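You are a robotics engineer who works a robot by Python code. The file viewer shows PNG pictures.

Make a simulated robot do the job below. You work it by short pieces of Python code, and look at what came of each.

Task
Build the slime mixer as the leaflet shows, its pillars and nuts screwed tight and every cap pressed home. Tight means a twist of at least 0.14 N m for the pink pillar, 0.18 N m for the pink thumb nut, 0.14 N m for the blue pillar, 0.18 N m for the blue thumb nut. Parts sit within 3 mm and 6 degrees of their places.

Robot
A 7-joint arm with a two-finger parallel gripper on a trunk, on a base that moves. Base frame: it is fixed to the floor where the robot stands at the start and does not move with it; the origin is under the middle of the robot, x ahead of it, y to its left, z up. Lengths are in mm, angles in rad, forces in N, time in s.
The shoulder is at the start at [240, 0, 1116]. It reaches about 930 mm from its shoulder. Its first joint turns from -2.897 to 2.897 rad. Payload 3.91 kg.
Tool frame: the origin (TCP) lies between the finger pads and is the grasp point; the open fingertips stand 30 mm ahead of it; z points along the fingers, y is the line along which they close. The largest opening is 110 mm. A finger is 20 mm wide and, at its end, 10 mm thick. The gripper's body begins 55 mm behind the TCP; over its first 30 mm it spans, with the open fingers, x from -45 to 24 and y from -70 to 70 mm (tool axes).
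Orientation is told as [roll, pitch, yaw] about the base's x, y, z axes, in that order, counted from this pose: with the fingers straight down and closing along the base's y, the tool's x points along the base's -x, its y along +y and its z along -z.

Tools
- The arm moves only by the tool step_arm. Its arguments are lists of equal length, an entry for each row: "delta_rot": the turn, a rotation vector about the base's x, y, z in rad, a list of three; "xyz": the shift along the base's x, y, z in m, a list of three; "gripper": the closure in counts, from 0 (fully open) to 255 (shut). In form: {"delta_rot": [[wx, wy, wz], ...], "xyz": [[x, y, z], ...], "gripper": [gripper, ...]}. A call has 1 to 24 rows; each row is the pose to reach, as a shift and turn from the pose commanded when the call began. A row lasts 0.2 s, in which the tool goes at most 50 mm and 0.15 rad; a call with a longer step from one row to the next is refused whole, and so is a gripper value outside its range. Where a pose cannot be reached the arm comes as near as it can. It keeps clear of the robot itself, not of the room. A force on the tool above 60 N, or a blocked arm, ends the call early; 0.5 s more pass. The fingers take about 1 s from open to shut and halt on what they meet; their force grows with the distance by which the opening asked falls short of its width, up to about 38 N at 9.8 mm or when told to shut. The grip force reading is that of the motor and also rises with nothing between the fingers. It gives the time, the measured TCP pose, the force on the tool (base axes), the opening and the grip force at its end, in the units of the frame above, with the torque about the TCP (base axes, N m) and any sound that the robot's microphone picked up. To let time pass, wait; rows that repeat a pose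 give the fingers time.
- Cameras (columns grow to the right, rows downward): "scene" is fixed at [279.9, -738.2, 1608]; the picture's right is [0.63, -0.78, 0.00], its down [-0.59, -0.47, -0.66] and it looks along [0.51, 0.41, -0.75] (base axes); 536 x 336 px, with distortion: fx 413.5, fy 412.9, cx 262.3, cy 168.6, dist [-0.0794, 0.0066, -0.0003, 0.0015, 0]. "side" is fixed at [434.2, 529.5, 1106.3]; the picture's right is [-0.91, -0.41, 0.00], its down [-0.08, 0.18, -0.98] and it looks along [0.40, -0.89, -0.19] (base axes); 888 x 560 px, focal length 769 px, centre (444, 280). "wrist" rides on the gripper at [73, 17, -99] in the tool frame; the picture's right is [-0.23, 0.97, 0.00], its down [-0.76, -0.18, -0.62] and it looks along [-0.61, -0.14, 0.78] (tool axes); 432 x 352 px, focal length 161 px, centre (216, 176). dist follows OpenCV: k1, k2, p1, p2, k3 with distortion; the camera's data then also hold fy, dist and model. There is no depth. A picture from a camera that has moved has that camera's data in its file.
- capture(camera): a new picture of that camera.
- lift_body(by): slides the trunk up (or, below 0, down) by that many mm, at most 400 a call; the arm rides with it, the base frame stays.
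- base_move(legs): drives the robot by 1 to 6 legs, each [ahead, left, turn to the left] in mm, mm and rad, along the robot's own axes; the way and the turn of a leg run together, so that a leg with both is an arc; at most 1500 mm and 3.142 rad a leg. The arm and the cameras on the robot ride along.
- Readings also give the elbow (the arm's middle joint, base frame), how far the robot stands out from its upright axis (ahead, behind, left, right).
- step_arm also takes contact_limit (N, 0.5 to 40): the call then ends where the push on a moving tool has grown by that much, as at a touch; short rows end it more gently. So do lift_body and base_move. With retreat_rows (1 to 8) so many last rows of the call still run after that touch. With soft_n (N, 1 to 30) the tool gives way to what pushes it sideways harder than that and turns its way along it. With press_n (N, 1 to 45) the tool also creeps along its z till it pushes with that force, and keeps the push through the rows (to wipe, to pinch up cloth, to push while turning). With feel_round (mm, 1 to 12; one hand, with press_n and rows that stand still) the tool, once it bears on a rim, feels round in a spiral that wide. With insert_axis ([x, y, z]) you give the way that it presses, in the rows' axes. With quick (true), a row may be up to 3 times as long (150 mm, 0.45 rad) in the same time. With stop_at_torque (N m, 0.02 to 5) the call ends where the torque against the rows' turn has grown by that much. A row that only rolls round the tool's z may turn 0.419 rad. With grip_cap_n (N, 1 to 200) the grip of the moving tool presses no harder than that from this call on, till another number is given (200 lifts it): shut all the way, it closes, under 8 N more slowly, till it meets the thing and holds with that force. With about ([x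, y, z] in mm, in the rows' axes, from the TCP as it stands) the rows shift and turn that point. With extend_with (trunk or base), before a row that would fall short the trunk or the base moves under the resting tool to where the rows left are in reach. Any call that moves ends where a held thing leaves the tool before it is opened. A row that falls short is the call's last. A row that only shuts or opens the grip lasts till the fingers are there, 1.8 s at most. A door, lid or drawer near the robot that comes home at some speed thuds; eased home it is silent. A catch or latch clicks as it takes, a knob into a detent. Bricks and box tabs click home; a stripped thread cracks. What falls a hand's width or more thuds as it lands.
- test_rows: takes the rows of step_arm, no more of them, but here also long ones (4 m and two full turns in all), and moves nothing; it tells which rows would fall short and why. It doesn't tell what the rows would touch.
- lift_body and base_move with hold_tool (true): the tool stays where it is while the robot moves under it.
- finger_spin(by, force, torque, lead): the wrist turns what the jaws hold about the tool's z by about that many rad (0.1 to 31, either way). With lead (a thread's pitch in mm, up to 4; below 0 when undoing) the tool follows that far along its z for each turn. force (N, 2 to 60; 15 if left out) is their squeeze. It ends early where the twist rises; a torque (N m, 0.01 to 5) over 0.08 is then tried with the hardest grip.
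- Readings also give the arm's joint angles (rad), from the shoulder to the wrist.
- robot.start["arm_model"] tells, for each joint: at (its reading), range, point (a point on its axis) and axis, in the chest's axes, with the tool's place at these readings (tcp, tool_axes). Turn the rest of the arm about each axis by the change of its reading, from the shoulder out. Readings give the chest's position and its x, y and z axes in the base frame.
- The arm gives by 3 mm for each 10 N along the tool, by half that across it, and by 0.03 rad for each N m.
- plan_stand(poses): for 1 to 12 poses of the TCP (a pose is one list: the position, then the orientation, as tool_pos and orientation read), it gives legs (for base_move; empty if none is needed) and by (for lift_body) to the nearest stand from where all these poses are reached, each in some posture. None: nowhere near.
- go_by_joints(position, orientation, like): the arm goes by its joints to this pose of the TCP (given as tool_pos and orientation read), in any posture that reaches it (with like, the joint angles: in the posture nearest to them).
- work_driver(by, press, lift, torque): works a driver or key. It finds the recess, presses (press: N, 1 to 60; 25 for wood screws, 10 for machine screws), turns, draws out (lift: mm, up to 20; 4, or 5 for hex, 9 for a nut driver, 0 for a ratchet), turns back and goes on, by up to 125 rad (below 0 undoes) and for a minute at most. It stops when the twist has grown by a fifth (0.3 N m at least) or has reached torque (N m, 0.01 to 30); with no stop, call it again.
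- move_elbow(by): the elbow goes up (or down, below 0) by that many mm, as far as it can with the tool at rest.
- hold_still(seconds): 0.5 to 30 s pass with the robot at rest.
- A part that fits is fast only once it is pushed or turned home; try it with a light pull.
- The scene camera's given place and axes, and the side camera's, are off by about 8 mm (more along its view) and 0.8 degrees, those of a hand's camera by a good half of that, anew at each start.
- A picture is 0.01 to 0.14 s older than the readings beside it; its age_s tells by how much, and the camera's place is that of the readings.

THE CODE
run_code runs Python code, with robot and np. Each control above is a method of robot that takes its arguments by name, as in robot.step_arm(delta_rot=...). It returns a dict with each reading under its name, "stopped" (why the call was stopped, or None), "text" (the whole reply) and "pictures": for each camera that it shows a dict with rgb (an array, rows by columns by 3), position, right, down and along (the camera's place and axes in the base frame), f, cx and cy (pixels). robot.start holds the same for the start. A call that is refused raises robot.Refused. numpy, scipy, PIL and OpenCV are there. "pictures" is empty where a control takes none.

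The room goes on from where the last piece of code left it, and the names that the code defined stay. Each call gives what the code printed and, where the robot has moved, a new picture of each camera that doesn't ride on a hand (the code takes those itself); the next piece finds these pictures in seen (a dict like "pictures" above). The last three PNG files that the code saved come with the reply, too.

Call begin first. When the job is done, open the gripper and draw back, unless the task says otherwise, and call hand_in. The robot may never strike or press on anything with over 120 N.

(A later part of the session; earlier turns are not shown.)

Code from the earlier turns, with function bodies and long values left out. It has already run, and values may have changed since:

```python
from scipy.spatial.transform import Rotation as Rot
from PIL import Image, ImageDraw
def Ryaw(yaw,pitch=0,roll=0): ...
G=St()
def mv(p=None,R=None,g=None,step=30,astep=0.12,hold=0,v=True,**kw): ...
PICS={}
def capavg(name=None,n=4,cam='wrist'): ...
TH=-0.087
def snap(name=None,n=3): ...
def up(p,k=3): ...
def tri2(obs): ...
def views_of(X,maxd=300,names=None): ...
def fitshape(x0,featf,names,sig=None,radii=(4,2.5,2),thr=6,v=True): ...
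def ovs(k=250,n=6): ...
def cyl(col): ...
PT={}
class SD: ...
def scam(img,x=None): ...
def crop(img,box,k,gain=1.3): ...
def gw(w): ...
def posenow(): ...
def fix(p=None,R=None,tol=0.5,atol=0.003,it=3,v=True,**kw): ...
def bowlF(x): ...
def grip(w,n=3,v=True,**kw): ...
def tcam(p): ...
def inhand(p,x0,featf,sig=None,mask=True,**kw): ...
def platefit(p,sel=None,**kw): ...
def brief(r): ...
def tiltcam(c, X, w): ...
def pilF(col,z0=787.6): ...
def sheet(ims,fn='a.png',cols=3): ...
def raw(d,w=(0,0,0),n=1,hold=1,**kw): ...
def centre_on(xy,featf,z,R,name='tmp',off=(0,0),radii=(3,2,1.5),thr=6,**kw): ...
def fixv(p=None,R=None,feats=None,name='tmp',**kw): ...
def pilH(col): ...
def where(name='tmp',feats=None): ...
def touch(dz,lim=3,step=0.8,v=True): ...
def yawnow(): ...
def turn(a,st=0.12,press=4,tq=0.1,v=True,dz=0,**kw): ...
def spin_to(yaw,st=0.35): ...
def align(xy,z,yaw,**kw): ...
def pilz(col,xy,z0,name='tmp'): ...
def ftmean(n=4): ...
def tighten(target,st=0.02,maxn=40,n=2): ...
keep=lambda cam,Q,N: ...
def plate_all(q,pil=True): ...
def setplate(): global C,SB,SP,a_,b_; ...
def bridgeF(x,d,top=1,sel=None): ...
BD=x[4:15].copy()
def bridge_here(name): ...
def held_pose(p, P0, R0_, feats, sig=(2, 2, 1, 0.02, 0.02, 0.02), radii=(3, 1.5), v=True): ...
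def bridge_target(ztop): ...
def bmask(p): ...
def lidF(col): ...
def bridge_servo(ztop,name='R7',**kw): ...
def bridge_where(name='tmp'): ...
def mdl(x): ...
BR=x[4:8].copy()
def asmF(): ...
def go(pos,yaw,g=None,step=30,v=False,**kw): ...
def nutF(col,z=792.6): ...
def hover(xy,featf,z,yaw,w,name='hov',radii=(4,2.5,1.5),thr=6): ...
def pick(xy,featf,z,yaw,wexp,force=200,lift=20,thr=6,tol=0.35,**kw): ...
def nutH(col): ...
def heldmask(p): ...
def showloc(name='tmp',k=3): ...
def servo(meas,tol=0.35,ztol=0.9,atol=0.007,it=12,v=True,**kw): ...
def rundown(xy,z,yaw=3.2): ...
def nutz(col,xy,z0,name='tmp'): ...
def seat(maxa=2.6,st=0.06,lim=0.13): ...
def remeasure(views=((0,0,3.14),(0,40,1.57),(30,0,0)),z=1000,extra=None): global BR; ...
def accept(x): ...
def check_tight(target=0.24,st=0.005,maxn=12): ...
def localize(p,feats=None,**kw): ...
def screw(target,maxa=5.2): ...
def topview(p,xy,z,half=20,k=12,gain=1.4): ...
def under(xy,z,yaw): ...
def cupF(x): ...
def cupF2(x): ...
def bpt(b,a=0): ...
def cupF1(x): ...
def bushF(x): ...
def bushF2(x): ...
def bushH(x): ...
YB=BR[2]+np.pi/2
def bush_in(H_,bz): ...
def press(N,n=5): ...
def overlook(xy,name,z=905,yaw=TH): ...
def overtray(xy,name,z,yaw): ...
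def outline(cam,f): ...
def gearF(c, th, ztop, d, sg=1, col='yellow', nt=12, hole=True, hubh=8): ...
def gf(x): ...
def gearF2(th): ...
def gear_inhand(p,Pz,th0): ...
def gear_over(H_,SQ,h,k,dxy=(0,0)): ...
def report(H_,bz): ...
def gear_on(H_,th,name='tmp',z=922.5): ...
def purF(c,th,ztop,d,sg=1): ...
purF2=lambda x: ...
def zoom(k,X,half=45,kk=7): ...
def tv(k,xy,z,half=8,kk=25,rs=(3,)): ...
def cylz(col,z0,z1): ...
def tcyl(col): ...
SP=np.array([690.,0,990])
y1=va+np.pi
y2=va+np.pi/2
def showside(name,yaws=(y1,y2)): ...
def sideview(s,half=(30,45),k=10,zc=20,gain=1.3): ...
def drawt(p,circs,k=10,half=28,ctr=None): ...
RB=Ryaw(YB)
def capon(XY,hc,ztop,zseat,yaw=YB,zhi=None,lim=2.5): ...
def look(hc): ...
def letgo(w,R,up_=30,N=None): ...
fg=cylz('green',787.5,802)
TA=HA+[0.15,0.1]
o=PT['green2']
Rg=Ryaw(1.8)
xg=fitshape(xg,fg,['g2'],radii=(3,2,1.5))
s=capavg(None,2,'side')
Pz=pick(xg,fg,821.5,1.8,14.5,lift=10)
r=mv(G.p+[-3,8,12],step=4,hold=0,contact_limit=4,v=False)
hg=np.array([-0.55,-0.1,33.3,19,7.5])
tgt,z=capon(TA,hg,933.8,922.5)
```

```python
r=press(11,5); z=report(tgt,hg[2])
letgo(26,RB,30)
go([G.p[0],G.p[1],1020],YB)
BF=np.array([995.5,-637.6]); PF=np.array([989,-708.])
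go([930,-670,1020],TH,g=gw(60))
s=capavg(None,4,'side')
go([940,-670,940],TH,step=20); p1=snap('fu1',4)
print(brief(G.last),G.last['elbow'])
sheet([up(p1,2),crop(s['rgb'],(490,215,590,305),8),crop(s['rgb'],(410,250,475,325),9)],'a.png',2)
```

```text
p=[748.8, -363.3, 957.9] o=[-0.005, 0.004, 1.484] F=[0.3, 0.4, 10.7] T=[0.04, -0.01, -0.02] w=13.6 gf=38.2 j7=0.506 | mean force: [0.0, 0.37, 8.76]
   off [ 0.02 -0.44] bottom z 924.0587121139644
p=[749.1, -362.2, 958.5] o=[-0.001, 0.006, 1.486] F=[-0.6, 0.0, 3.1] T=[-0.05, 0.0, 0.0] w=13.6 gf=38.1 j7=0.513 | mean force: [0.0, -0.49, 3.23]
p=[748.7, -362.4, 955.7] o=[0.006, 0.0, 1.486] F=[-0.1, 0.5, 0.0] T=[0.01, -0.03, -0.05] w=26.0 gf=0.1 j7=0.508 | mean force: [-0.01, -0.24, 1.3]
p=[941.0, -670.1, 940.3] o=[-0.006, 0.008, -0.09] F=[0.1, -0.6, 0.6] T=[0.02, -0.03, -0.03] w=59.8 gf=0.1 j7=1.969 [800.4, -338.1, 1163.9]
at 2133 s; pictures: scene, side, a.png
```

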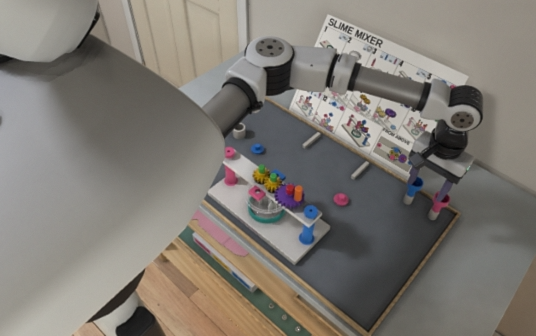

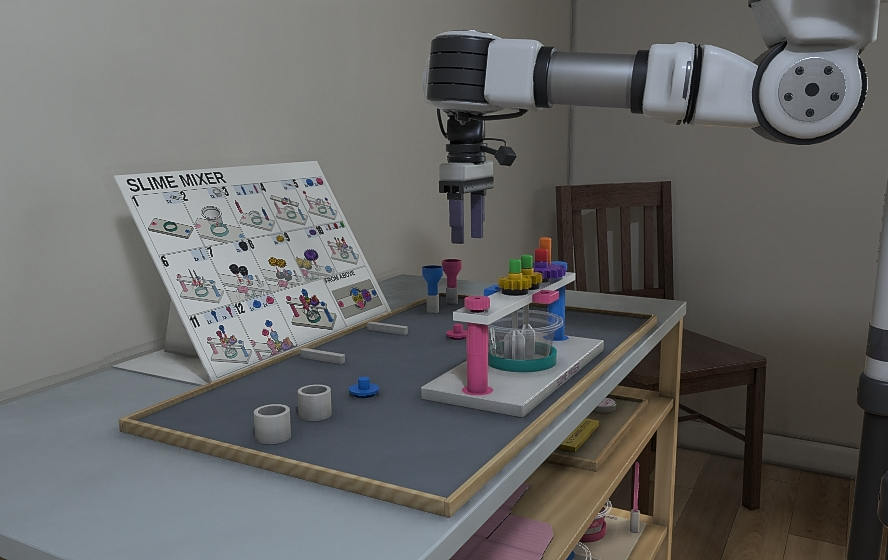

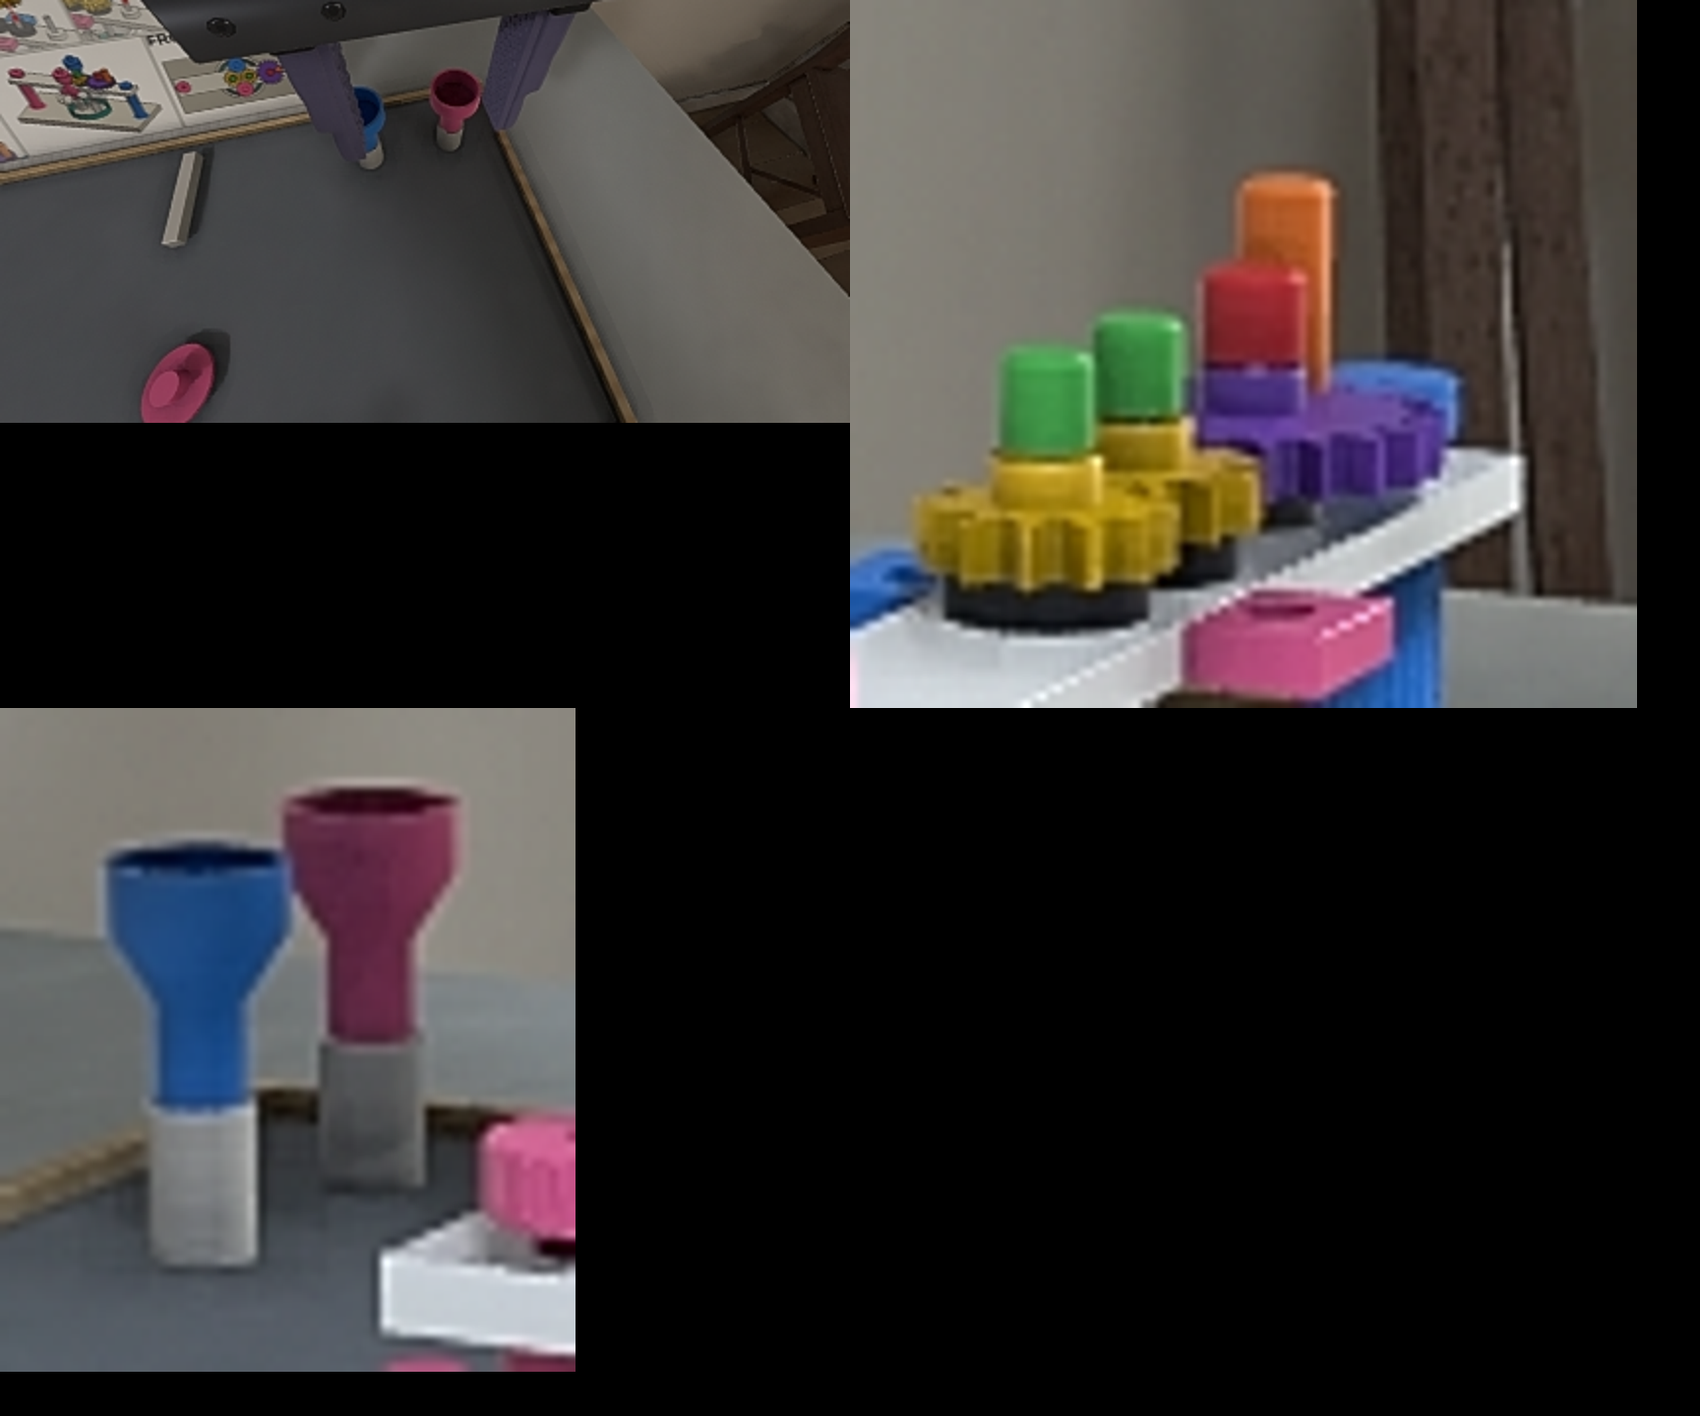

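```python
go([BF[0],BF[1],935],TH,g=gw(70)); snap('fb1',4)
go([BF[0]-10,BF[1]-10,935],1.0); snap('fb2',4)
go([BF[0]-60,BF[1],925],TH+0.0); snap('fb3',4)
def funF(col,c,zt,r,hc=12): return [('out',col,[(c[0],c[1],zt,r),(c[0],c[1],zt-hc,r),(c[0],c[1],zt-28,8.6)])]
xb=fitshape([*BF,865.5,17.8],lambda x:funF('blue',x[:2],x[2],x[3]),['fb1','fb2','fb3'],radii=(5,3,1.5)); print(xb)
ims=ovs(8,3)
xq=fitshape([*PF,865.5,17.8],lambda x:funF('pink',x[:2],x[2],x[3]),['fb1','fb2','fb3'],radii=(5,3,1.5)); print(xq)
sheet(ims+ovs(8,3),'a.png',3)
```

```text
n 179 med|e| 0.18 inl 0.93
[ 993.66 -638.6   866.     18.16]
n 154 med|e| 0.14 inl 0.95
[ 988.8  -708.53  865.02   18.36]
at 2139 s; pictures: scene, side, a.png
```

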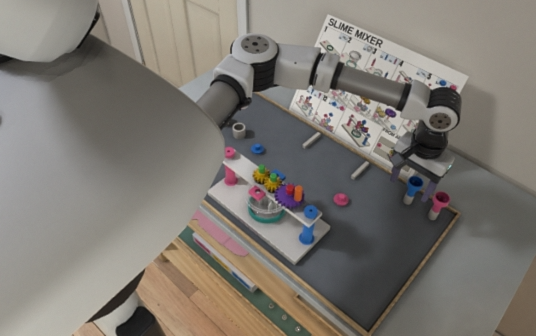

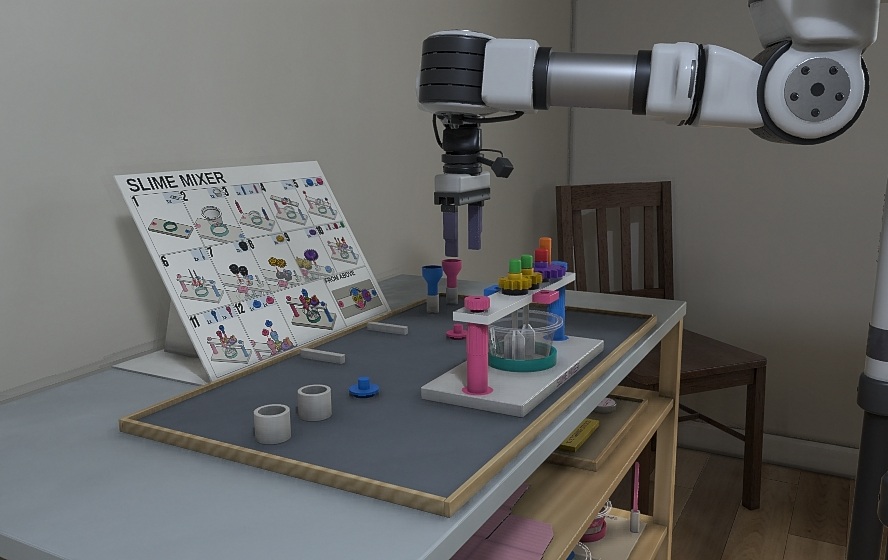

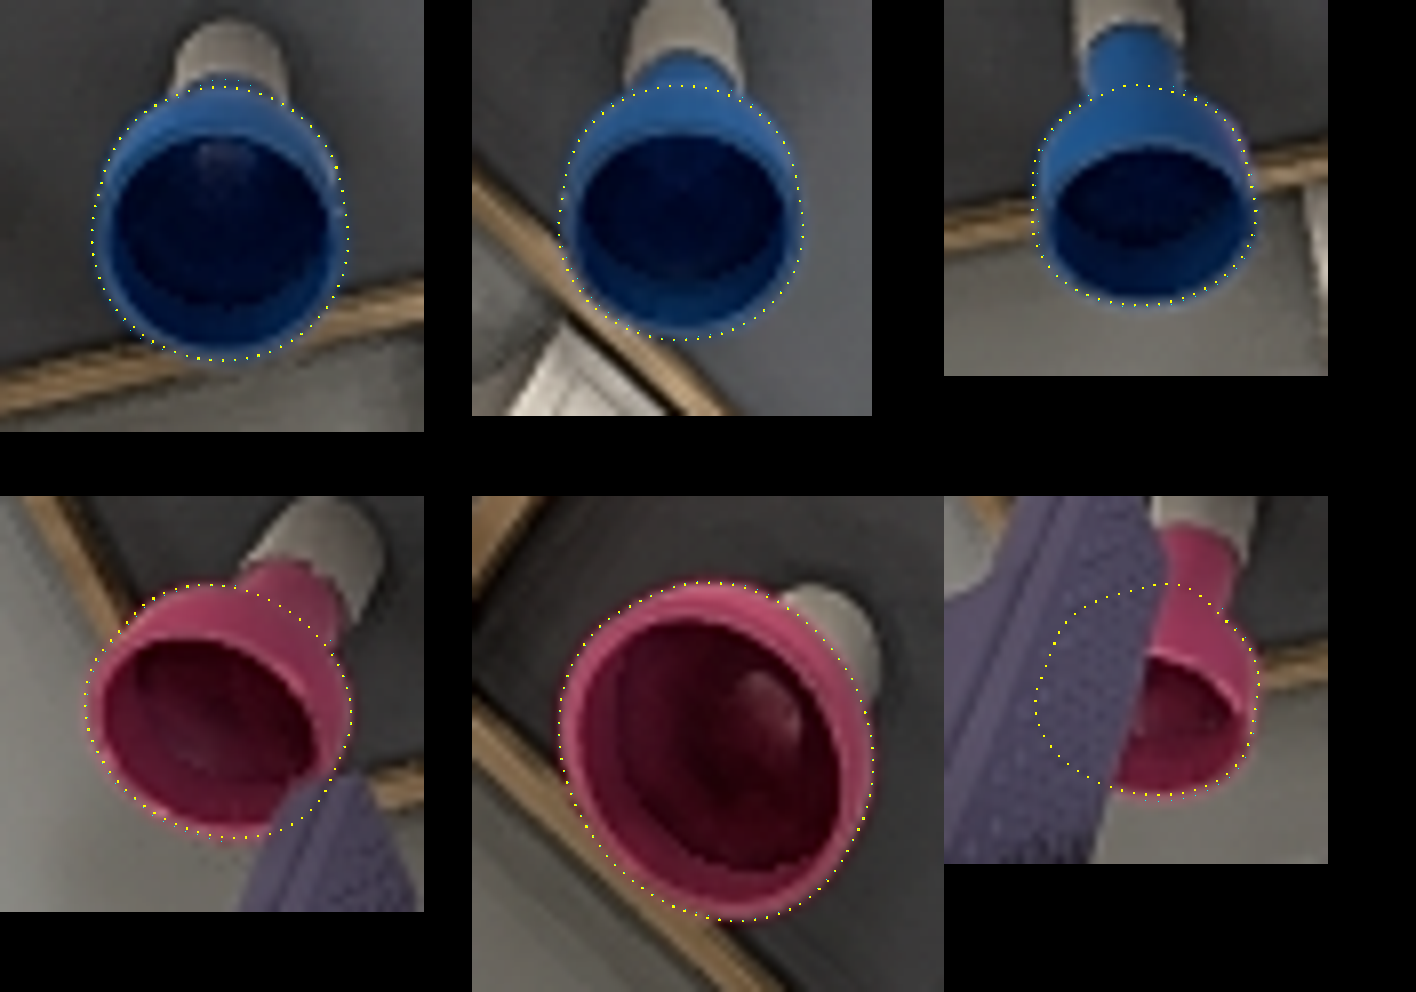

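```python
go([xb[0],xb[1],925],TH,g=gw(50)); grip(50,n=2,v=False)
fb=lambda x:funF('blue',x[:2],865.6,x[2])
Pz=pick([xb[0],xb[1],18.2],fb,880.5,TH,36.4,force=20,lift=0.01); print(Pz)
r=mv(G.p+[0,0,14],step=1.5,hold=1,contact_limit=4); s1=capavg(None,2,'side')
if not r['stopped']: r=mv(G.p+[0,0,26],step=3,hold=1,contact_limit=4)
s=capavg(None,3,'side'); p=snap('fh',4)
sheet([up(p,2),crop(s1['rgb'],(400,210,480,325),6),crop(s['rgb'],(400,210,480,325),6)],'a.png',3)
```

```text
servo 2 e [ 0.32 -0.02 -0.38] w [5.8  1.59 2.39]
   part at [ 993.98 -637.53   18.13] edges 75
p=[993.3, -638.0, 881.6] o=[-0.004, -0.002, -0.089] F=[0.2, -0.7, 0.6] T=[-0.04, 0.0, 0.0] w=35.3 gf=18.0 j7=2.128 | mean force: [-0.03, 0.11, 0.03]
880.8761211486656
p=[993.0, -637.8, 894.5] o=[-0.008, -0.006, -0.09] F=[0.9, -0.9, -1.1] T=[-0.08, -0.08, 0.0] w=35.3 gf=18.2 j7=2.121  err [-0.98 -0.27 -0.01]
p=[993.5, -637.5, 921.2] o=[-0.004, 0.002, -0.089] F=[0.1, 0.2, -0.3] T=[0.01, -0.01, -0.01] w=35.3 gf=18.5 j7=2.124  err [-0.48  0.03  0.69]
at 2153 s; pictures: scene, side, a.png
```

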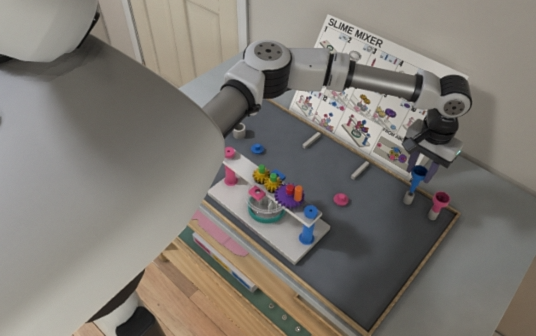

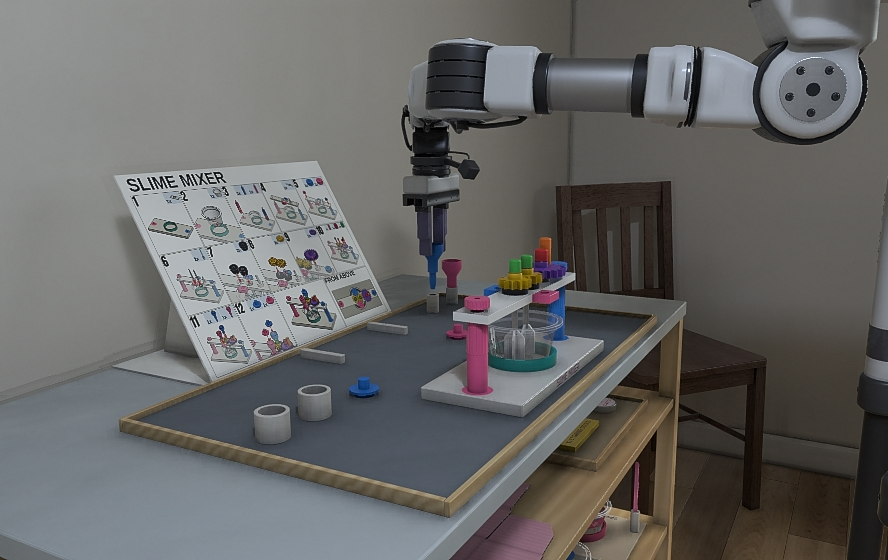

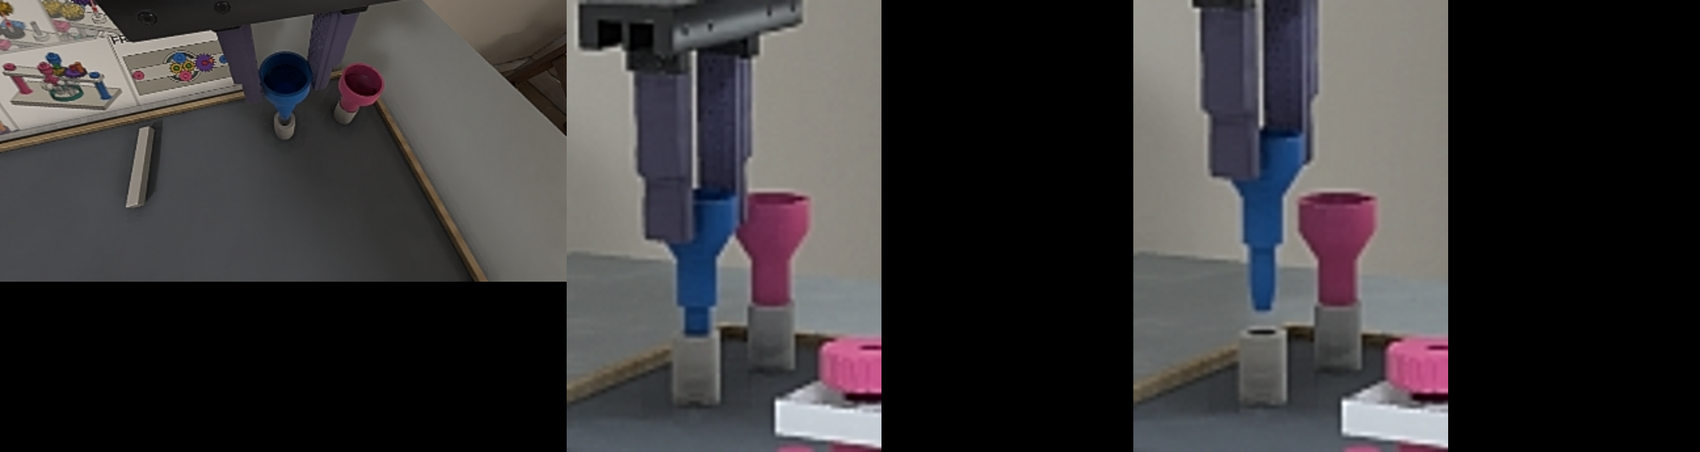

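```python
mv([G.p[0]-20,G.p[1],1075],step=20,v=False)
go([850,-300,1075],0.4); go([SP[0],SP[1],1075],y2)
S=showside('fside',yaws=(y2,y1)); 
snap('fh',4)
sheet([Image.fromarray(sideview(s,half=(30,55),k=12,zc=52)) for s in S],'a.png',2)
```

```text
right in tool axes [1. 0. 0.] elev 13.202353092972544
right in tool axes [ 0.  1. -0.] elev 13.213695193923373
at 2166 s; pictures: scene, side, a.png
```

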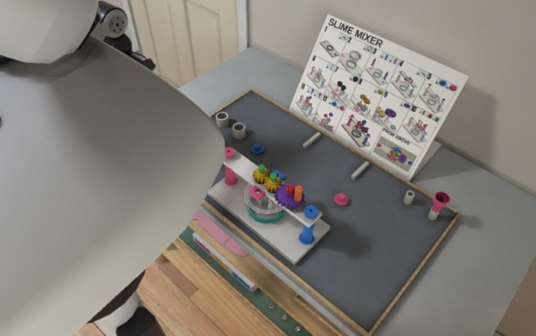

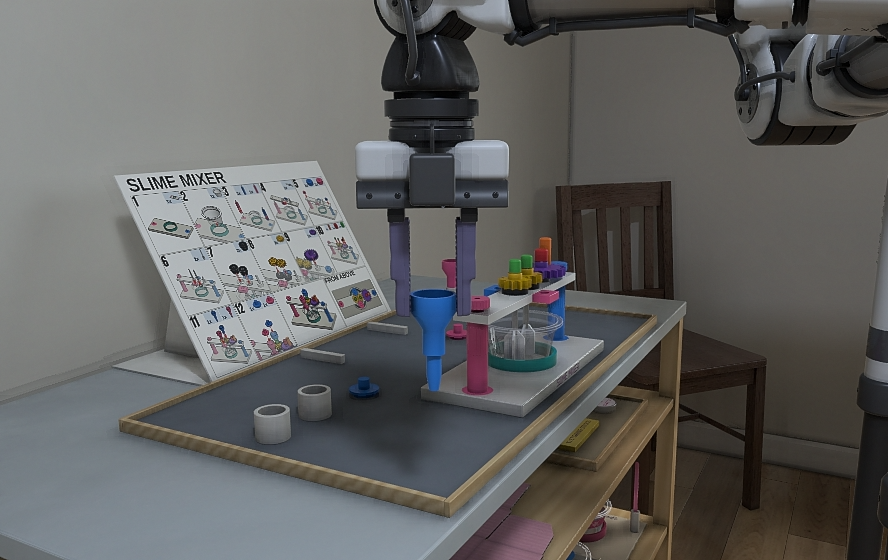

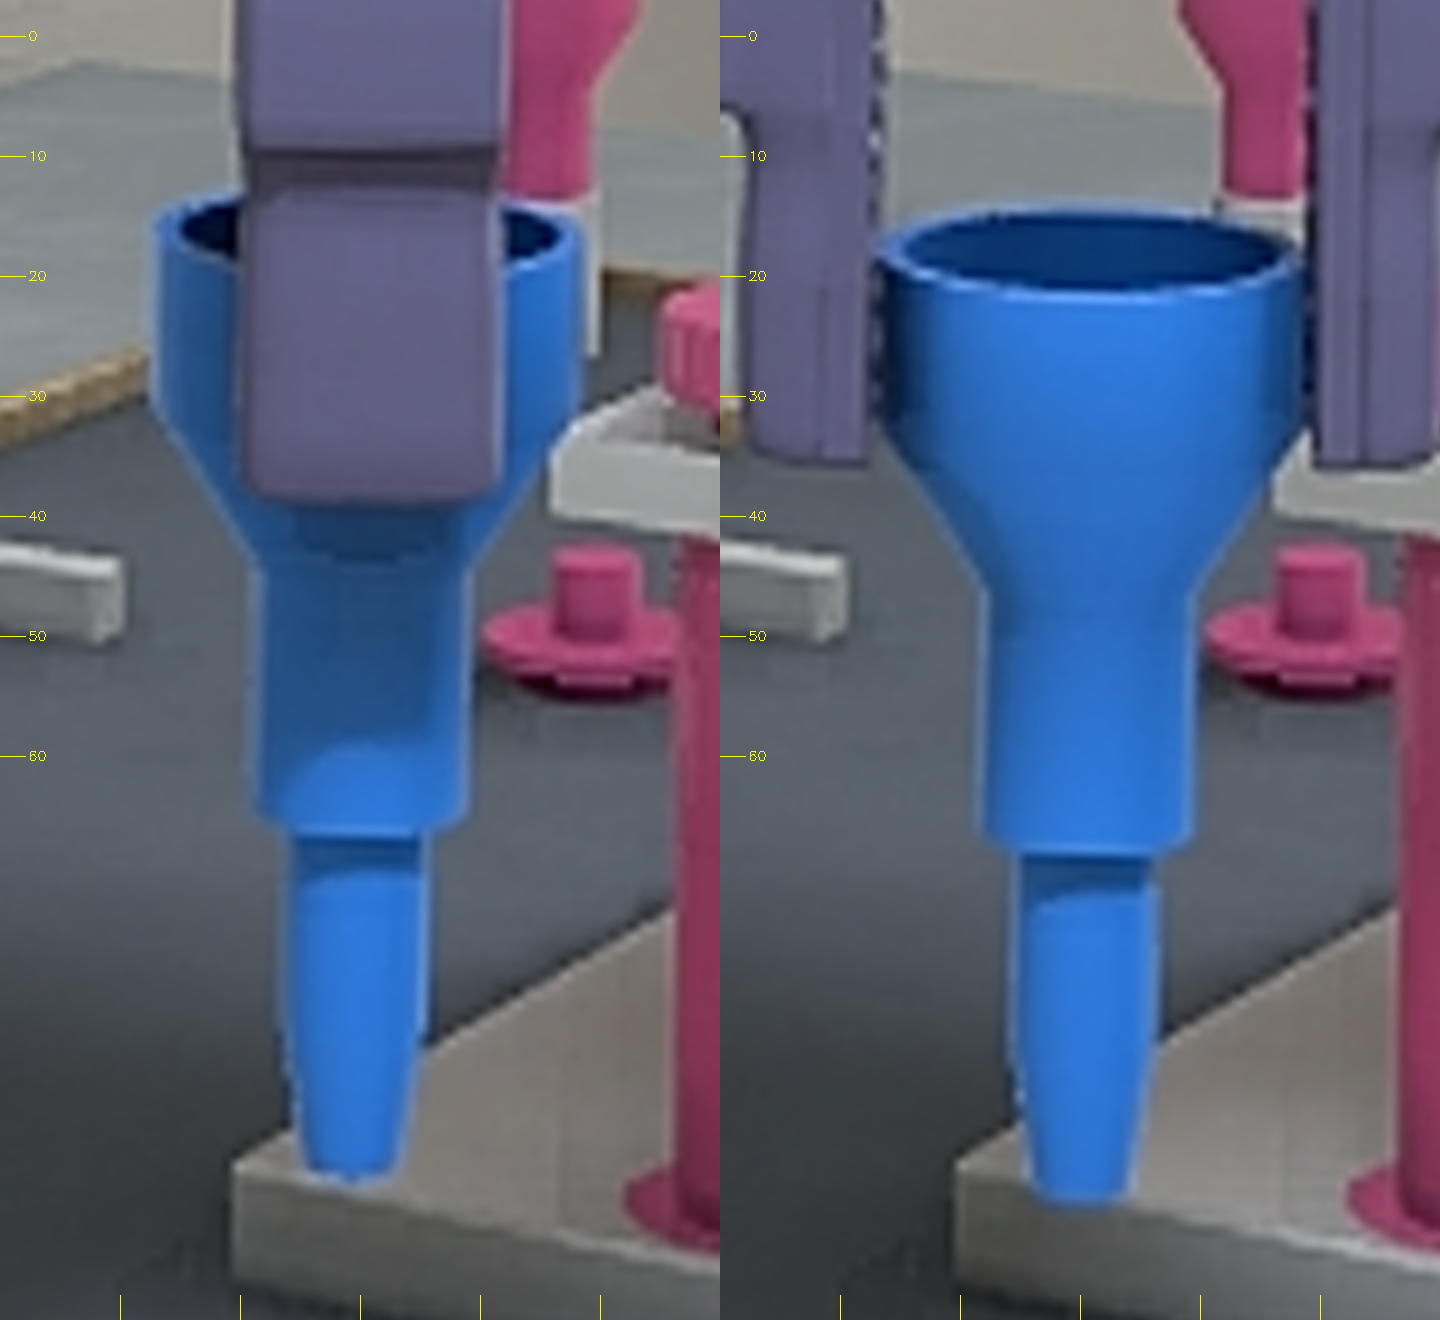

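```python
def funnel_pose(XY,yaw,x65,lean):
    R=Ryaw(yaw)@Rot.from_rotvec([0,-lean,0]).as_matrix()
    print('axis',R@np.array([lean,0,1]))
    return XY-(R@[x65,0,65])[:2],R
HBLUE=bpt(0,31.32); HPINK=bpt(0,-31.32)
tgt,RF=funnel_pose(HBLUE,BR[2],-0.6,-0.013)
G.held=[(0,0,15,18.5),(0,0,28,18.5),(-0.6,0,63,9),(-1,0,93,4.5)]
go([SP[0],SP[1],1075],y1); go([tgt[0],tgt[1],1075],BR[2],step=25)
mv([tgt[0],tgt[1],1045],RF,step=8,hold=1,contact_limit=3,v=False); fixv([tgt[0],tgt[1],1045],RF,tol=0.8,contact_limit=3)
r=mv([tgt[0],tgt[1],902+93],RF,step=4,hold=1,contact_limit=2.5); assert not r['stopped']
fixv([tgt[0],tgt[1],899+93],RF,tol=0.3,contact_limit=3); report(tgt,93)
p=snap('fo',4); localize(p)
s=capavg(None,4,'side')
sheet([up(p,2),crop(s['rgb'],(450,200,590,320),6)]+ovs(3,1),'a.png',2)
```

```text
axis [-0.  0. -1.]
   servo 1 e [-0.7   0.36  0.43] w [ 6.66  0.88 -1.26]
p=[779.6, -385.0, 994.5] o=[-0.004, 0.011, -0.082] F=[-0.5, 0.0, 0.2] T=[0.02, 0.0, 0.02] w=35.3 gf=17.9 j7=2.049  err [ 0.91 -1.95 -0.5 ]
   servo 10 e [ 0.45 -0.09 -0.15] w [-0.33 -2.72 -0.85]
   off [-0.45  0.11] bottom z 899.1612129324852
n 326 med|e| 0.20 inl 0.91
  loc [-0.26  0.35 -0.54 -0.21 -0.8  -0.11]
at 2182 s; pictures: scene, side, a.png
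```

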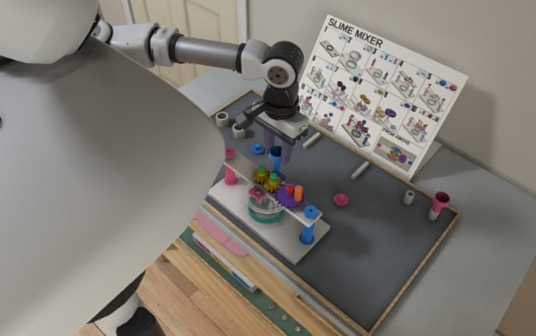

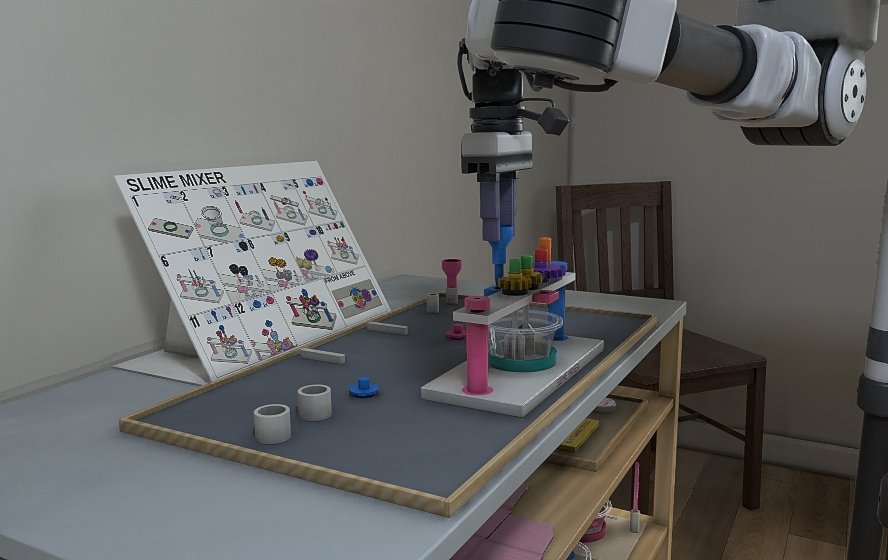

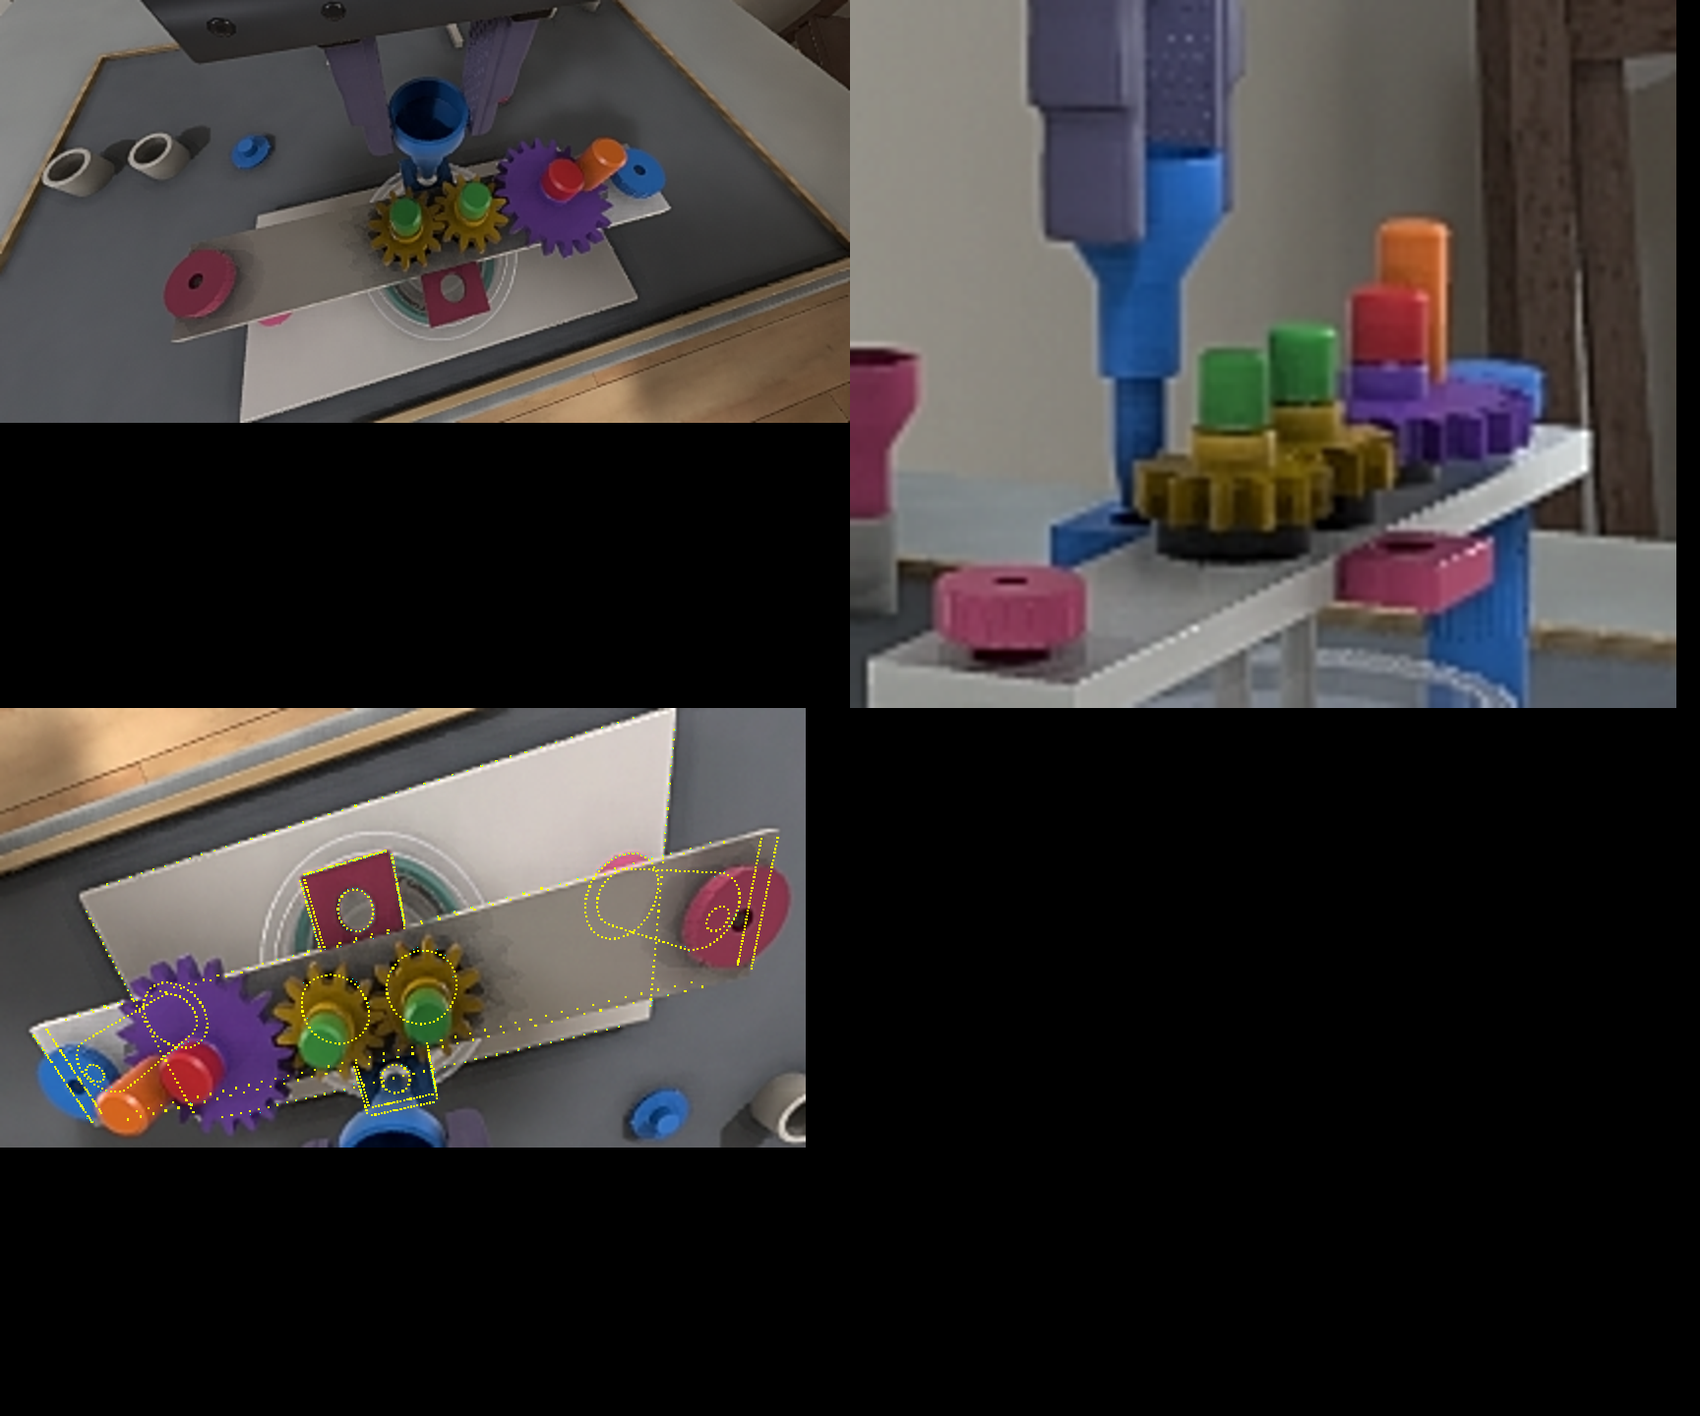

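```python
def funnel_in(tgt,RF,zs=63.3):
    r=touch(13,lim=2.5,step=1.2); z=report(tgt,zs)
    fixv([tgt[0],tgt[1],z+zs],RF,tol=0.3,contact_limit=3); z=report(tgt,zs)
    for i in range(4):
        r=touch(z-893,lim=2.5,step=0.8); z=report(tgt,zs)
        if z<896.6: break
        fixv([tgt[0],tgt[1],z+zs],RF,tol=0.3,contact_limit=3,it=5); z=report(tgt,zs)
    return z
z=funnel_in(tgt,RF)
p=snap('fo',4); s=capavg(None,4,'side')
sheet([up(p,2),crop(s['rgb'],(450,200,590,320),6)],'a.png',2)
```

```text
p=[778.8, -384.1, 978.4] o=[0.001, 0.017, -0.082] F=[0.1, -0.9, -0.6] T=[0.0, 0.02, 0.02] w=35.3 gf=18.6 j7=2.046
   off [0.48 0.55] bottom z 915.3151561996189
   servo 5 e [ 0.3  -0.08  0.27] w [-0.18 -3.51 -1.19]
   off [-0.3   0.09] bottom z 915.0483616598812
p=[777.4, -384.3, 960.0] o=[0.001, 0.017, -0.082] F=[-1.0, -0.1, 0.3] T=[-0.01, -0.03, 0.0] w=35.3 gf=18.2 j7=2.037 | stopped in row 2: the force on the tool changed by as much as was asked
   off [-0.97 -0.35] bottom z 896.4448894050798
at 2194 s; pictures: scene, side, a.png
```

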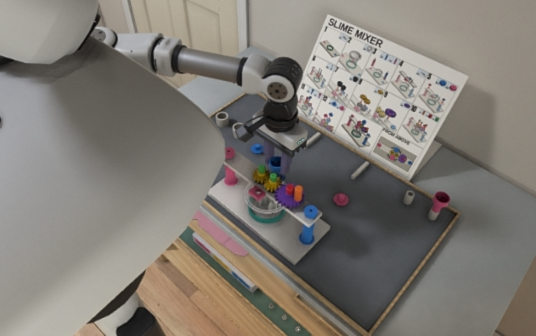

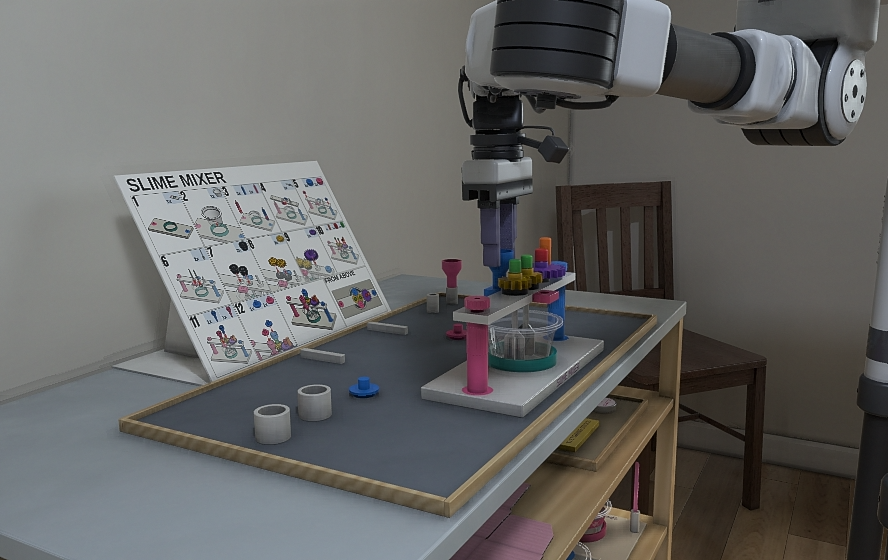

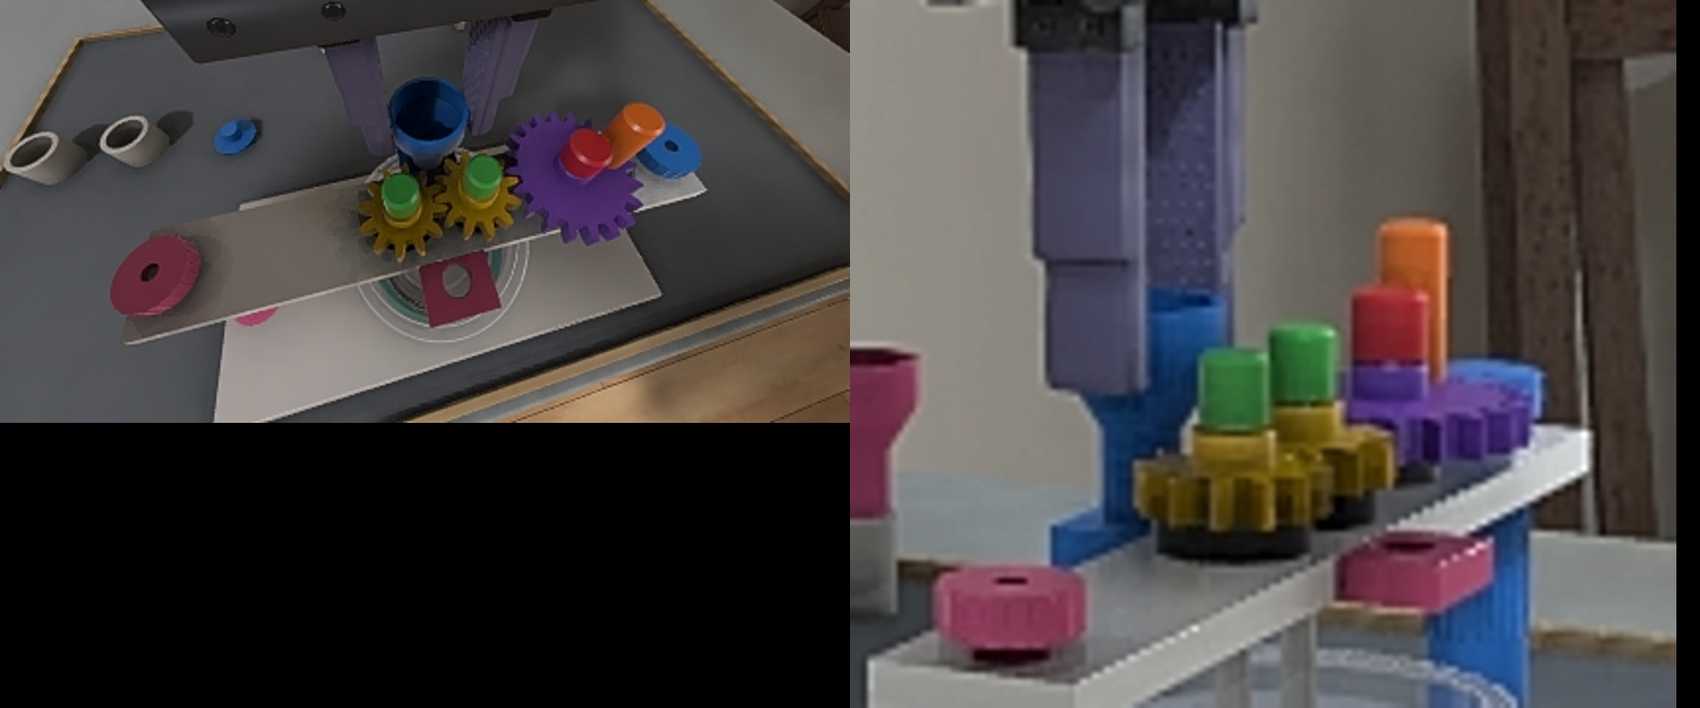

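```python
r=press(9,5); z=report(tgt,63.3)
letgo(48,RF,30)
go([G.p[0],G.p[1],1030],TH); s=capavg(None,4,'side')
go([xq[0],xq[1],1030],TH,g=gw(50),step=25)
fq=lambda x:funF('pink',x[:2],865.6,x[2])
xq2=hover([xq[0],xq[1],18.2],fq,925,TH,50,name='fq')
sheet([up(PICS['fq'],2),crop(s['rgb'],(450,200,590,320),6)]+ovs(8,1),'a.png',2)
```

```text
p=[777.4, -384.3, 959.9] o=[0.003, 0.016, -0.082] F=[-0.2, 0.3, 10.9] T=[0.04, -0.02, -0.02] w=35.3 gf=18.3 j7=2.035 | mean force: [-0.35, -0.03, 7.62]
   off [-1.05 -0.45] bottom z 896.2817429138338
p=[777.2, -384.4, 960.0] o=[0.002, 0.015, -0.082] F=[0.9, 1.0, 6.4] T=[0.07, -0.05, 0.01] w=35.3 gf=18.2 j7=2.032 | mean force: [0.92, 1.21, 5.06]
p=[777.1, -384.4, 960.1] o=[0.004, 0.014, -0.079] F=[-0.1, 0.4, 0.5] T=[0.01, 0.03, -0.03] w=48.2 gf=0.0 j7=2.032 | mean force: [-0.07, 0.0, -0.19]
n 67 med|e| 0.13 inl 0.99
   hover fit [ 988.01 -708.22   18.33] [-0.79  0.31  0.13]
at 2206 s; pictures: scene, side, a.png
```

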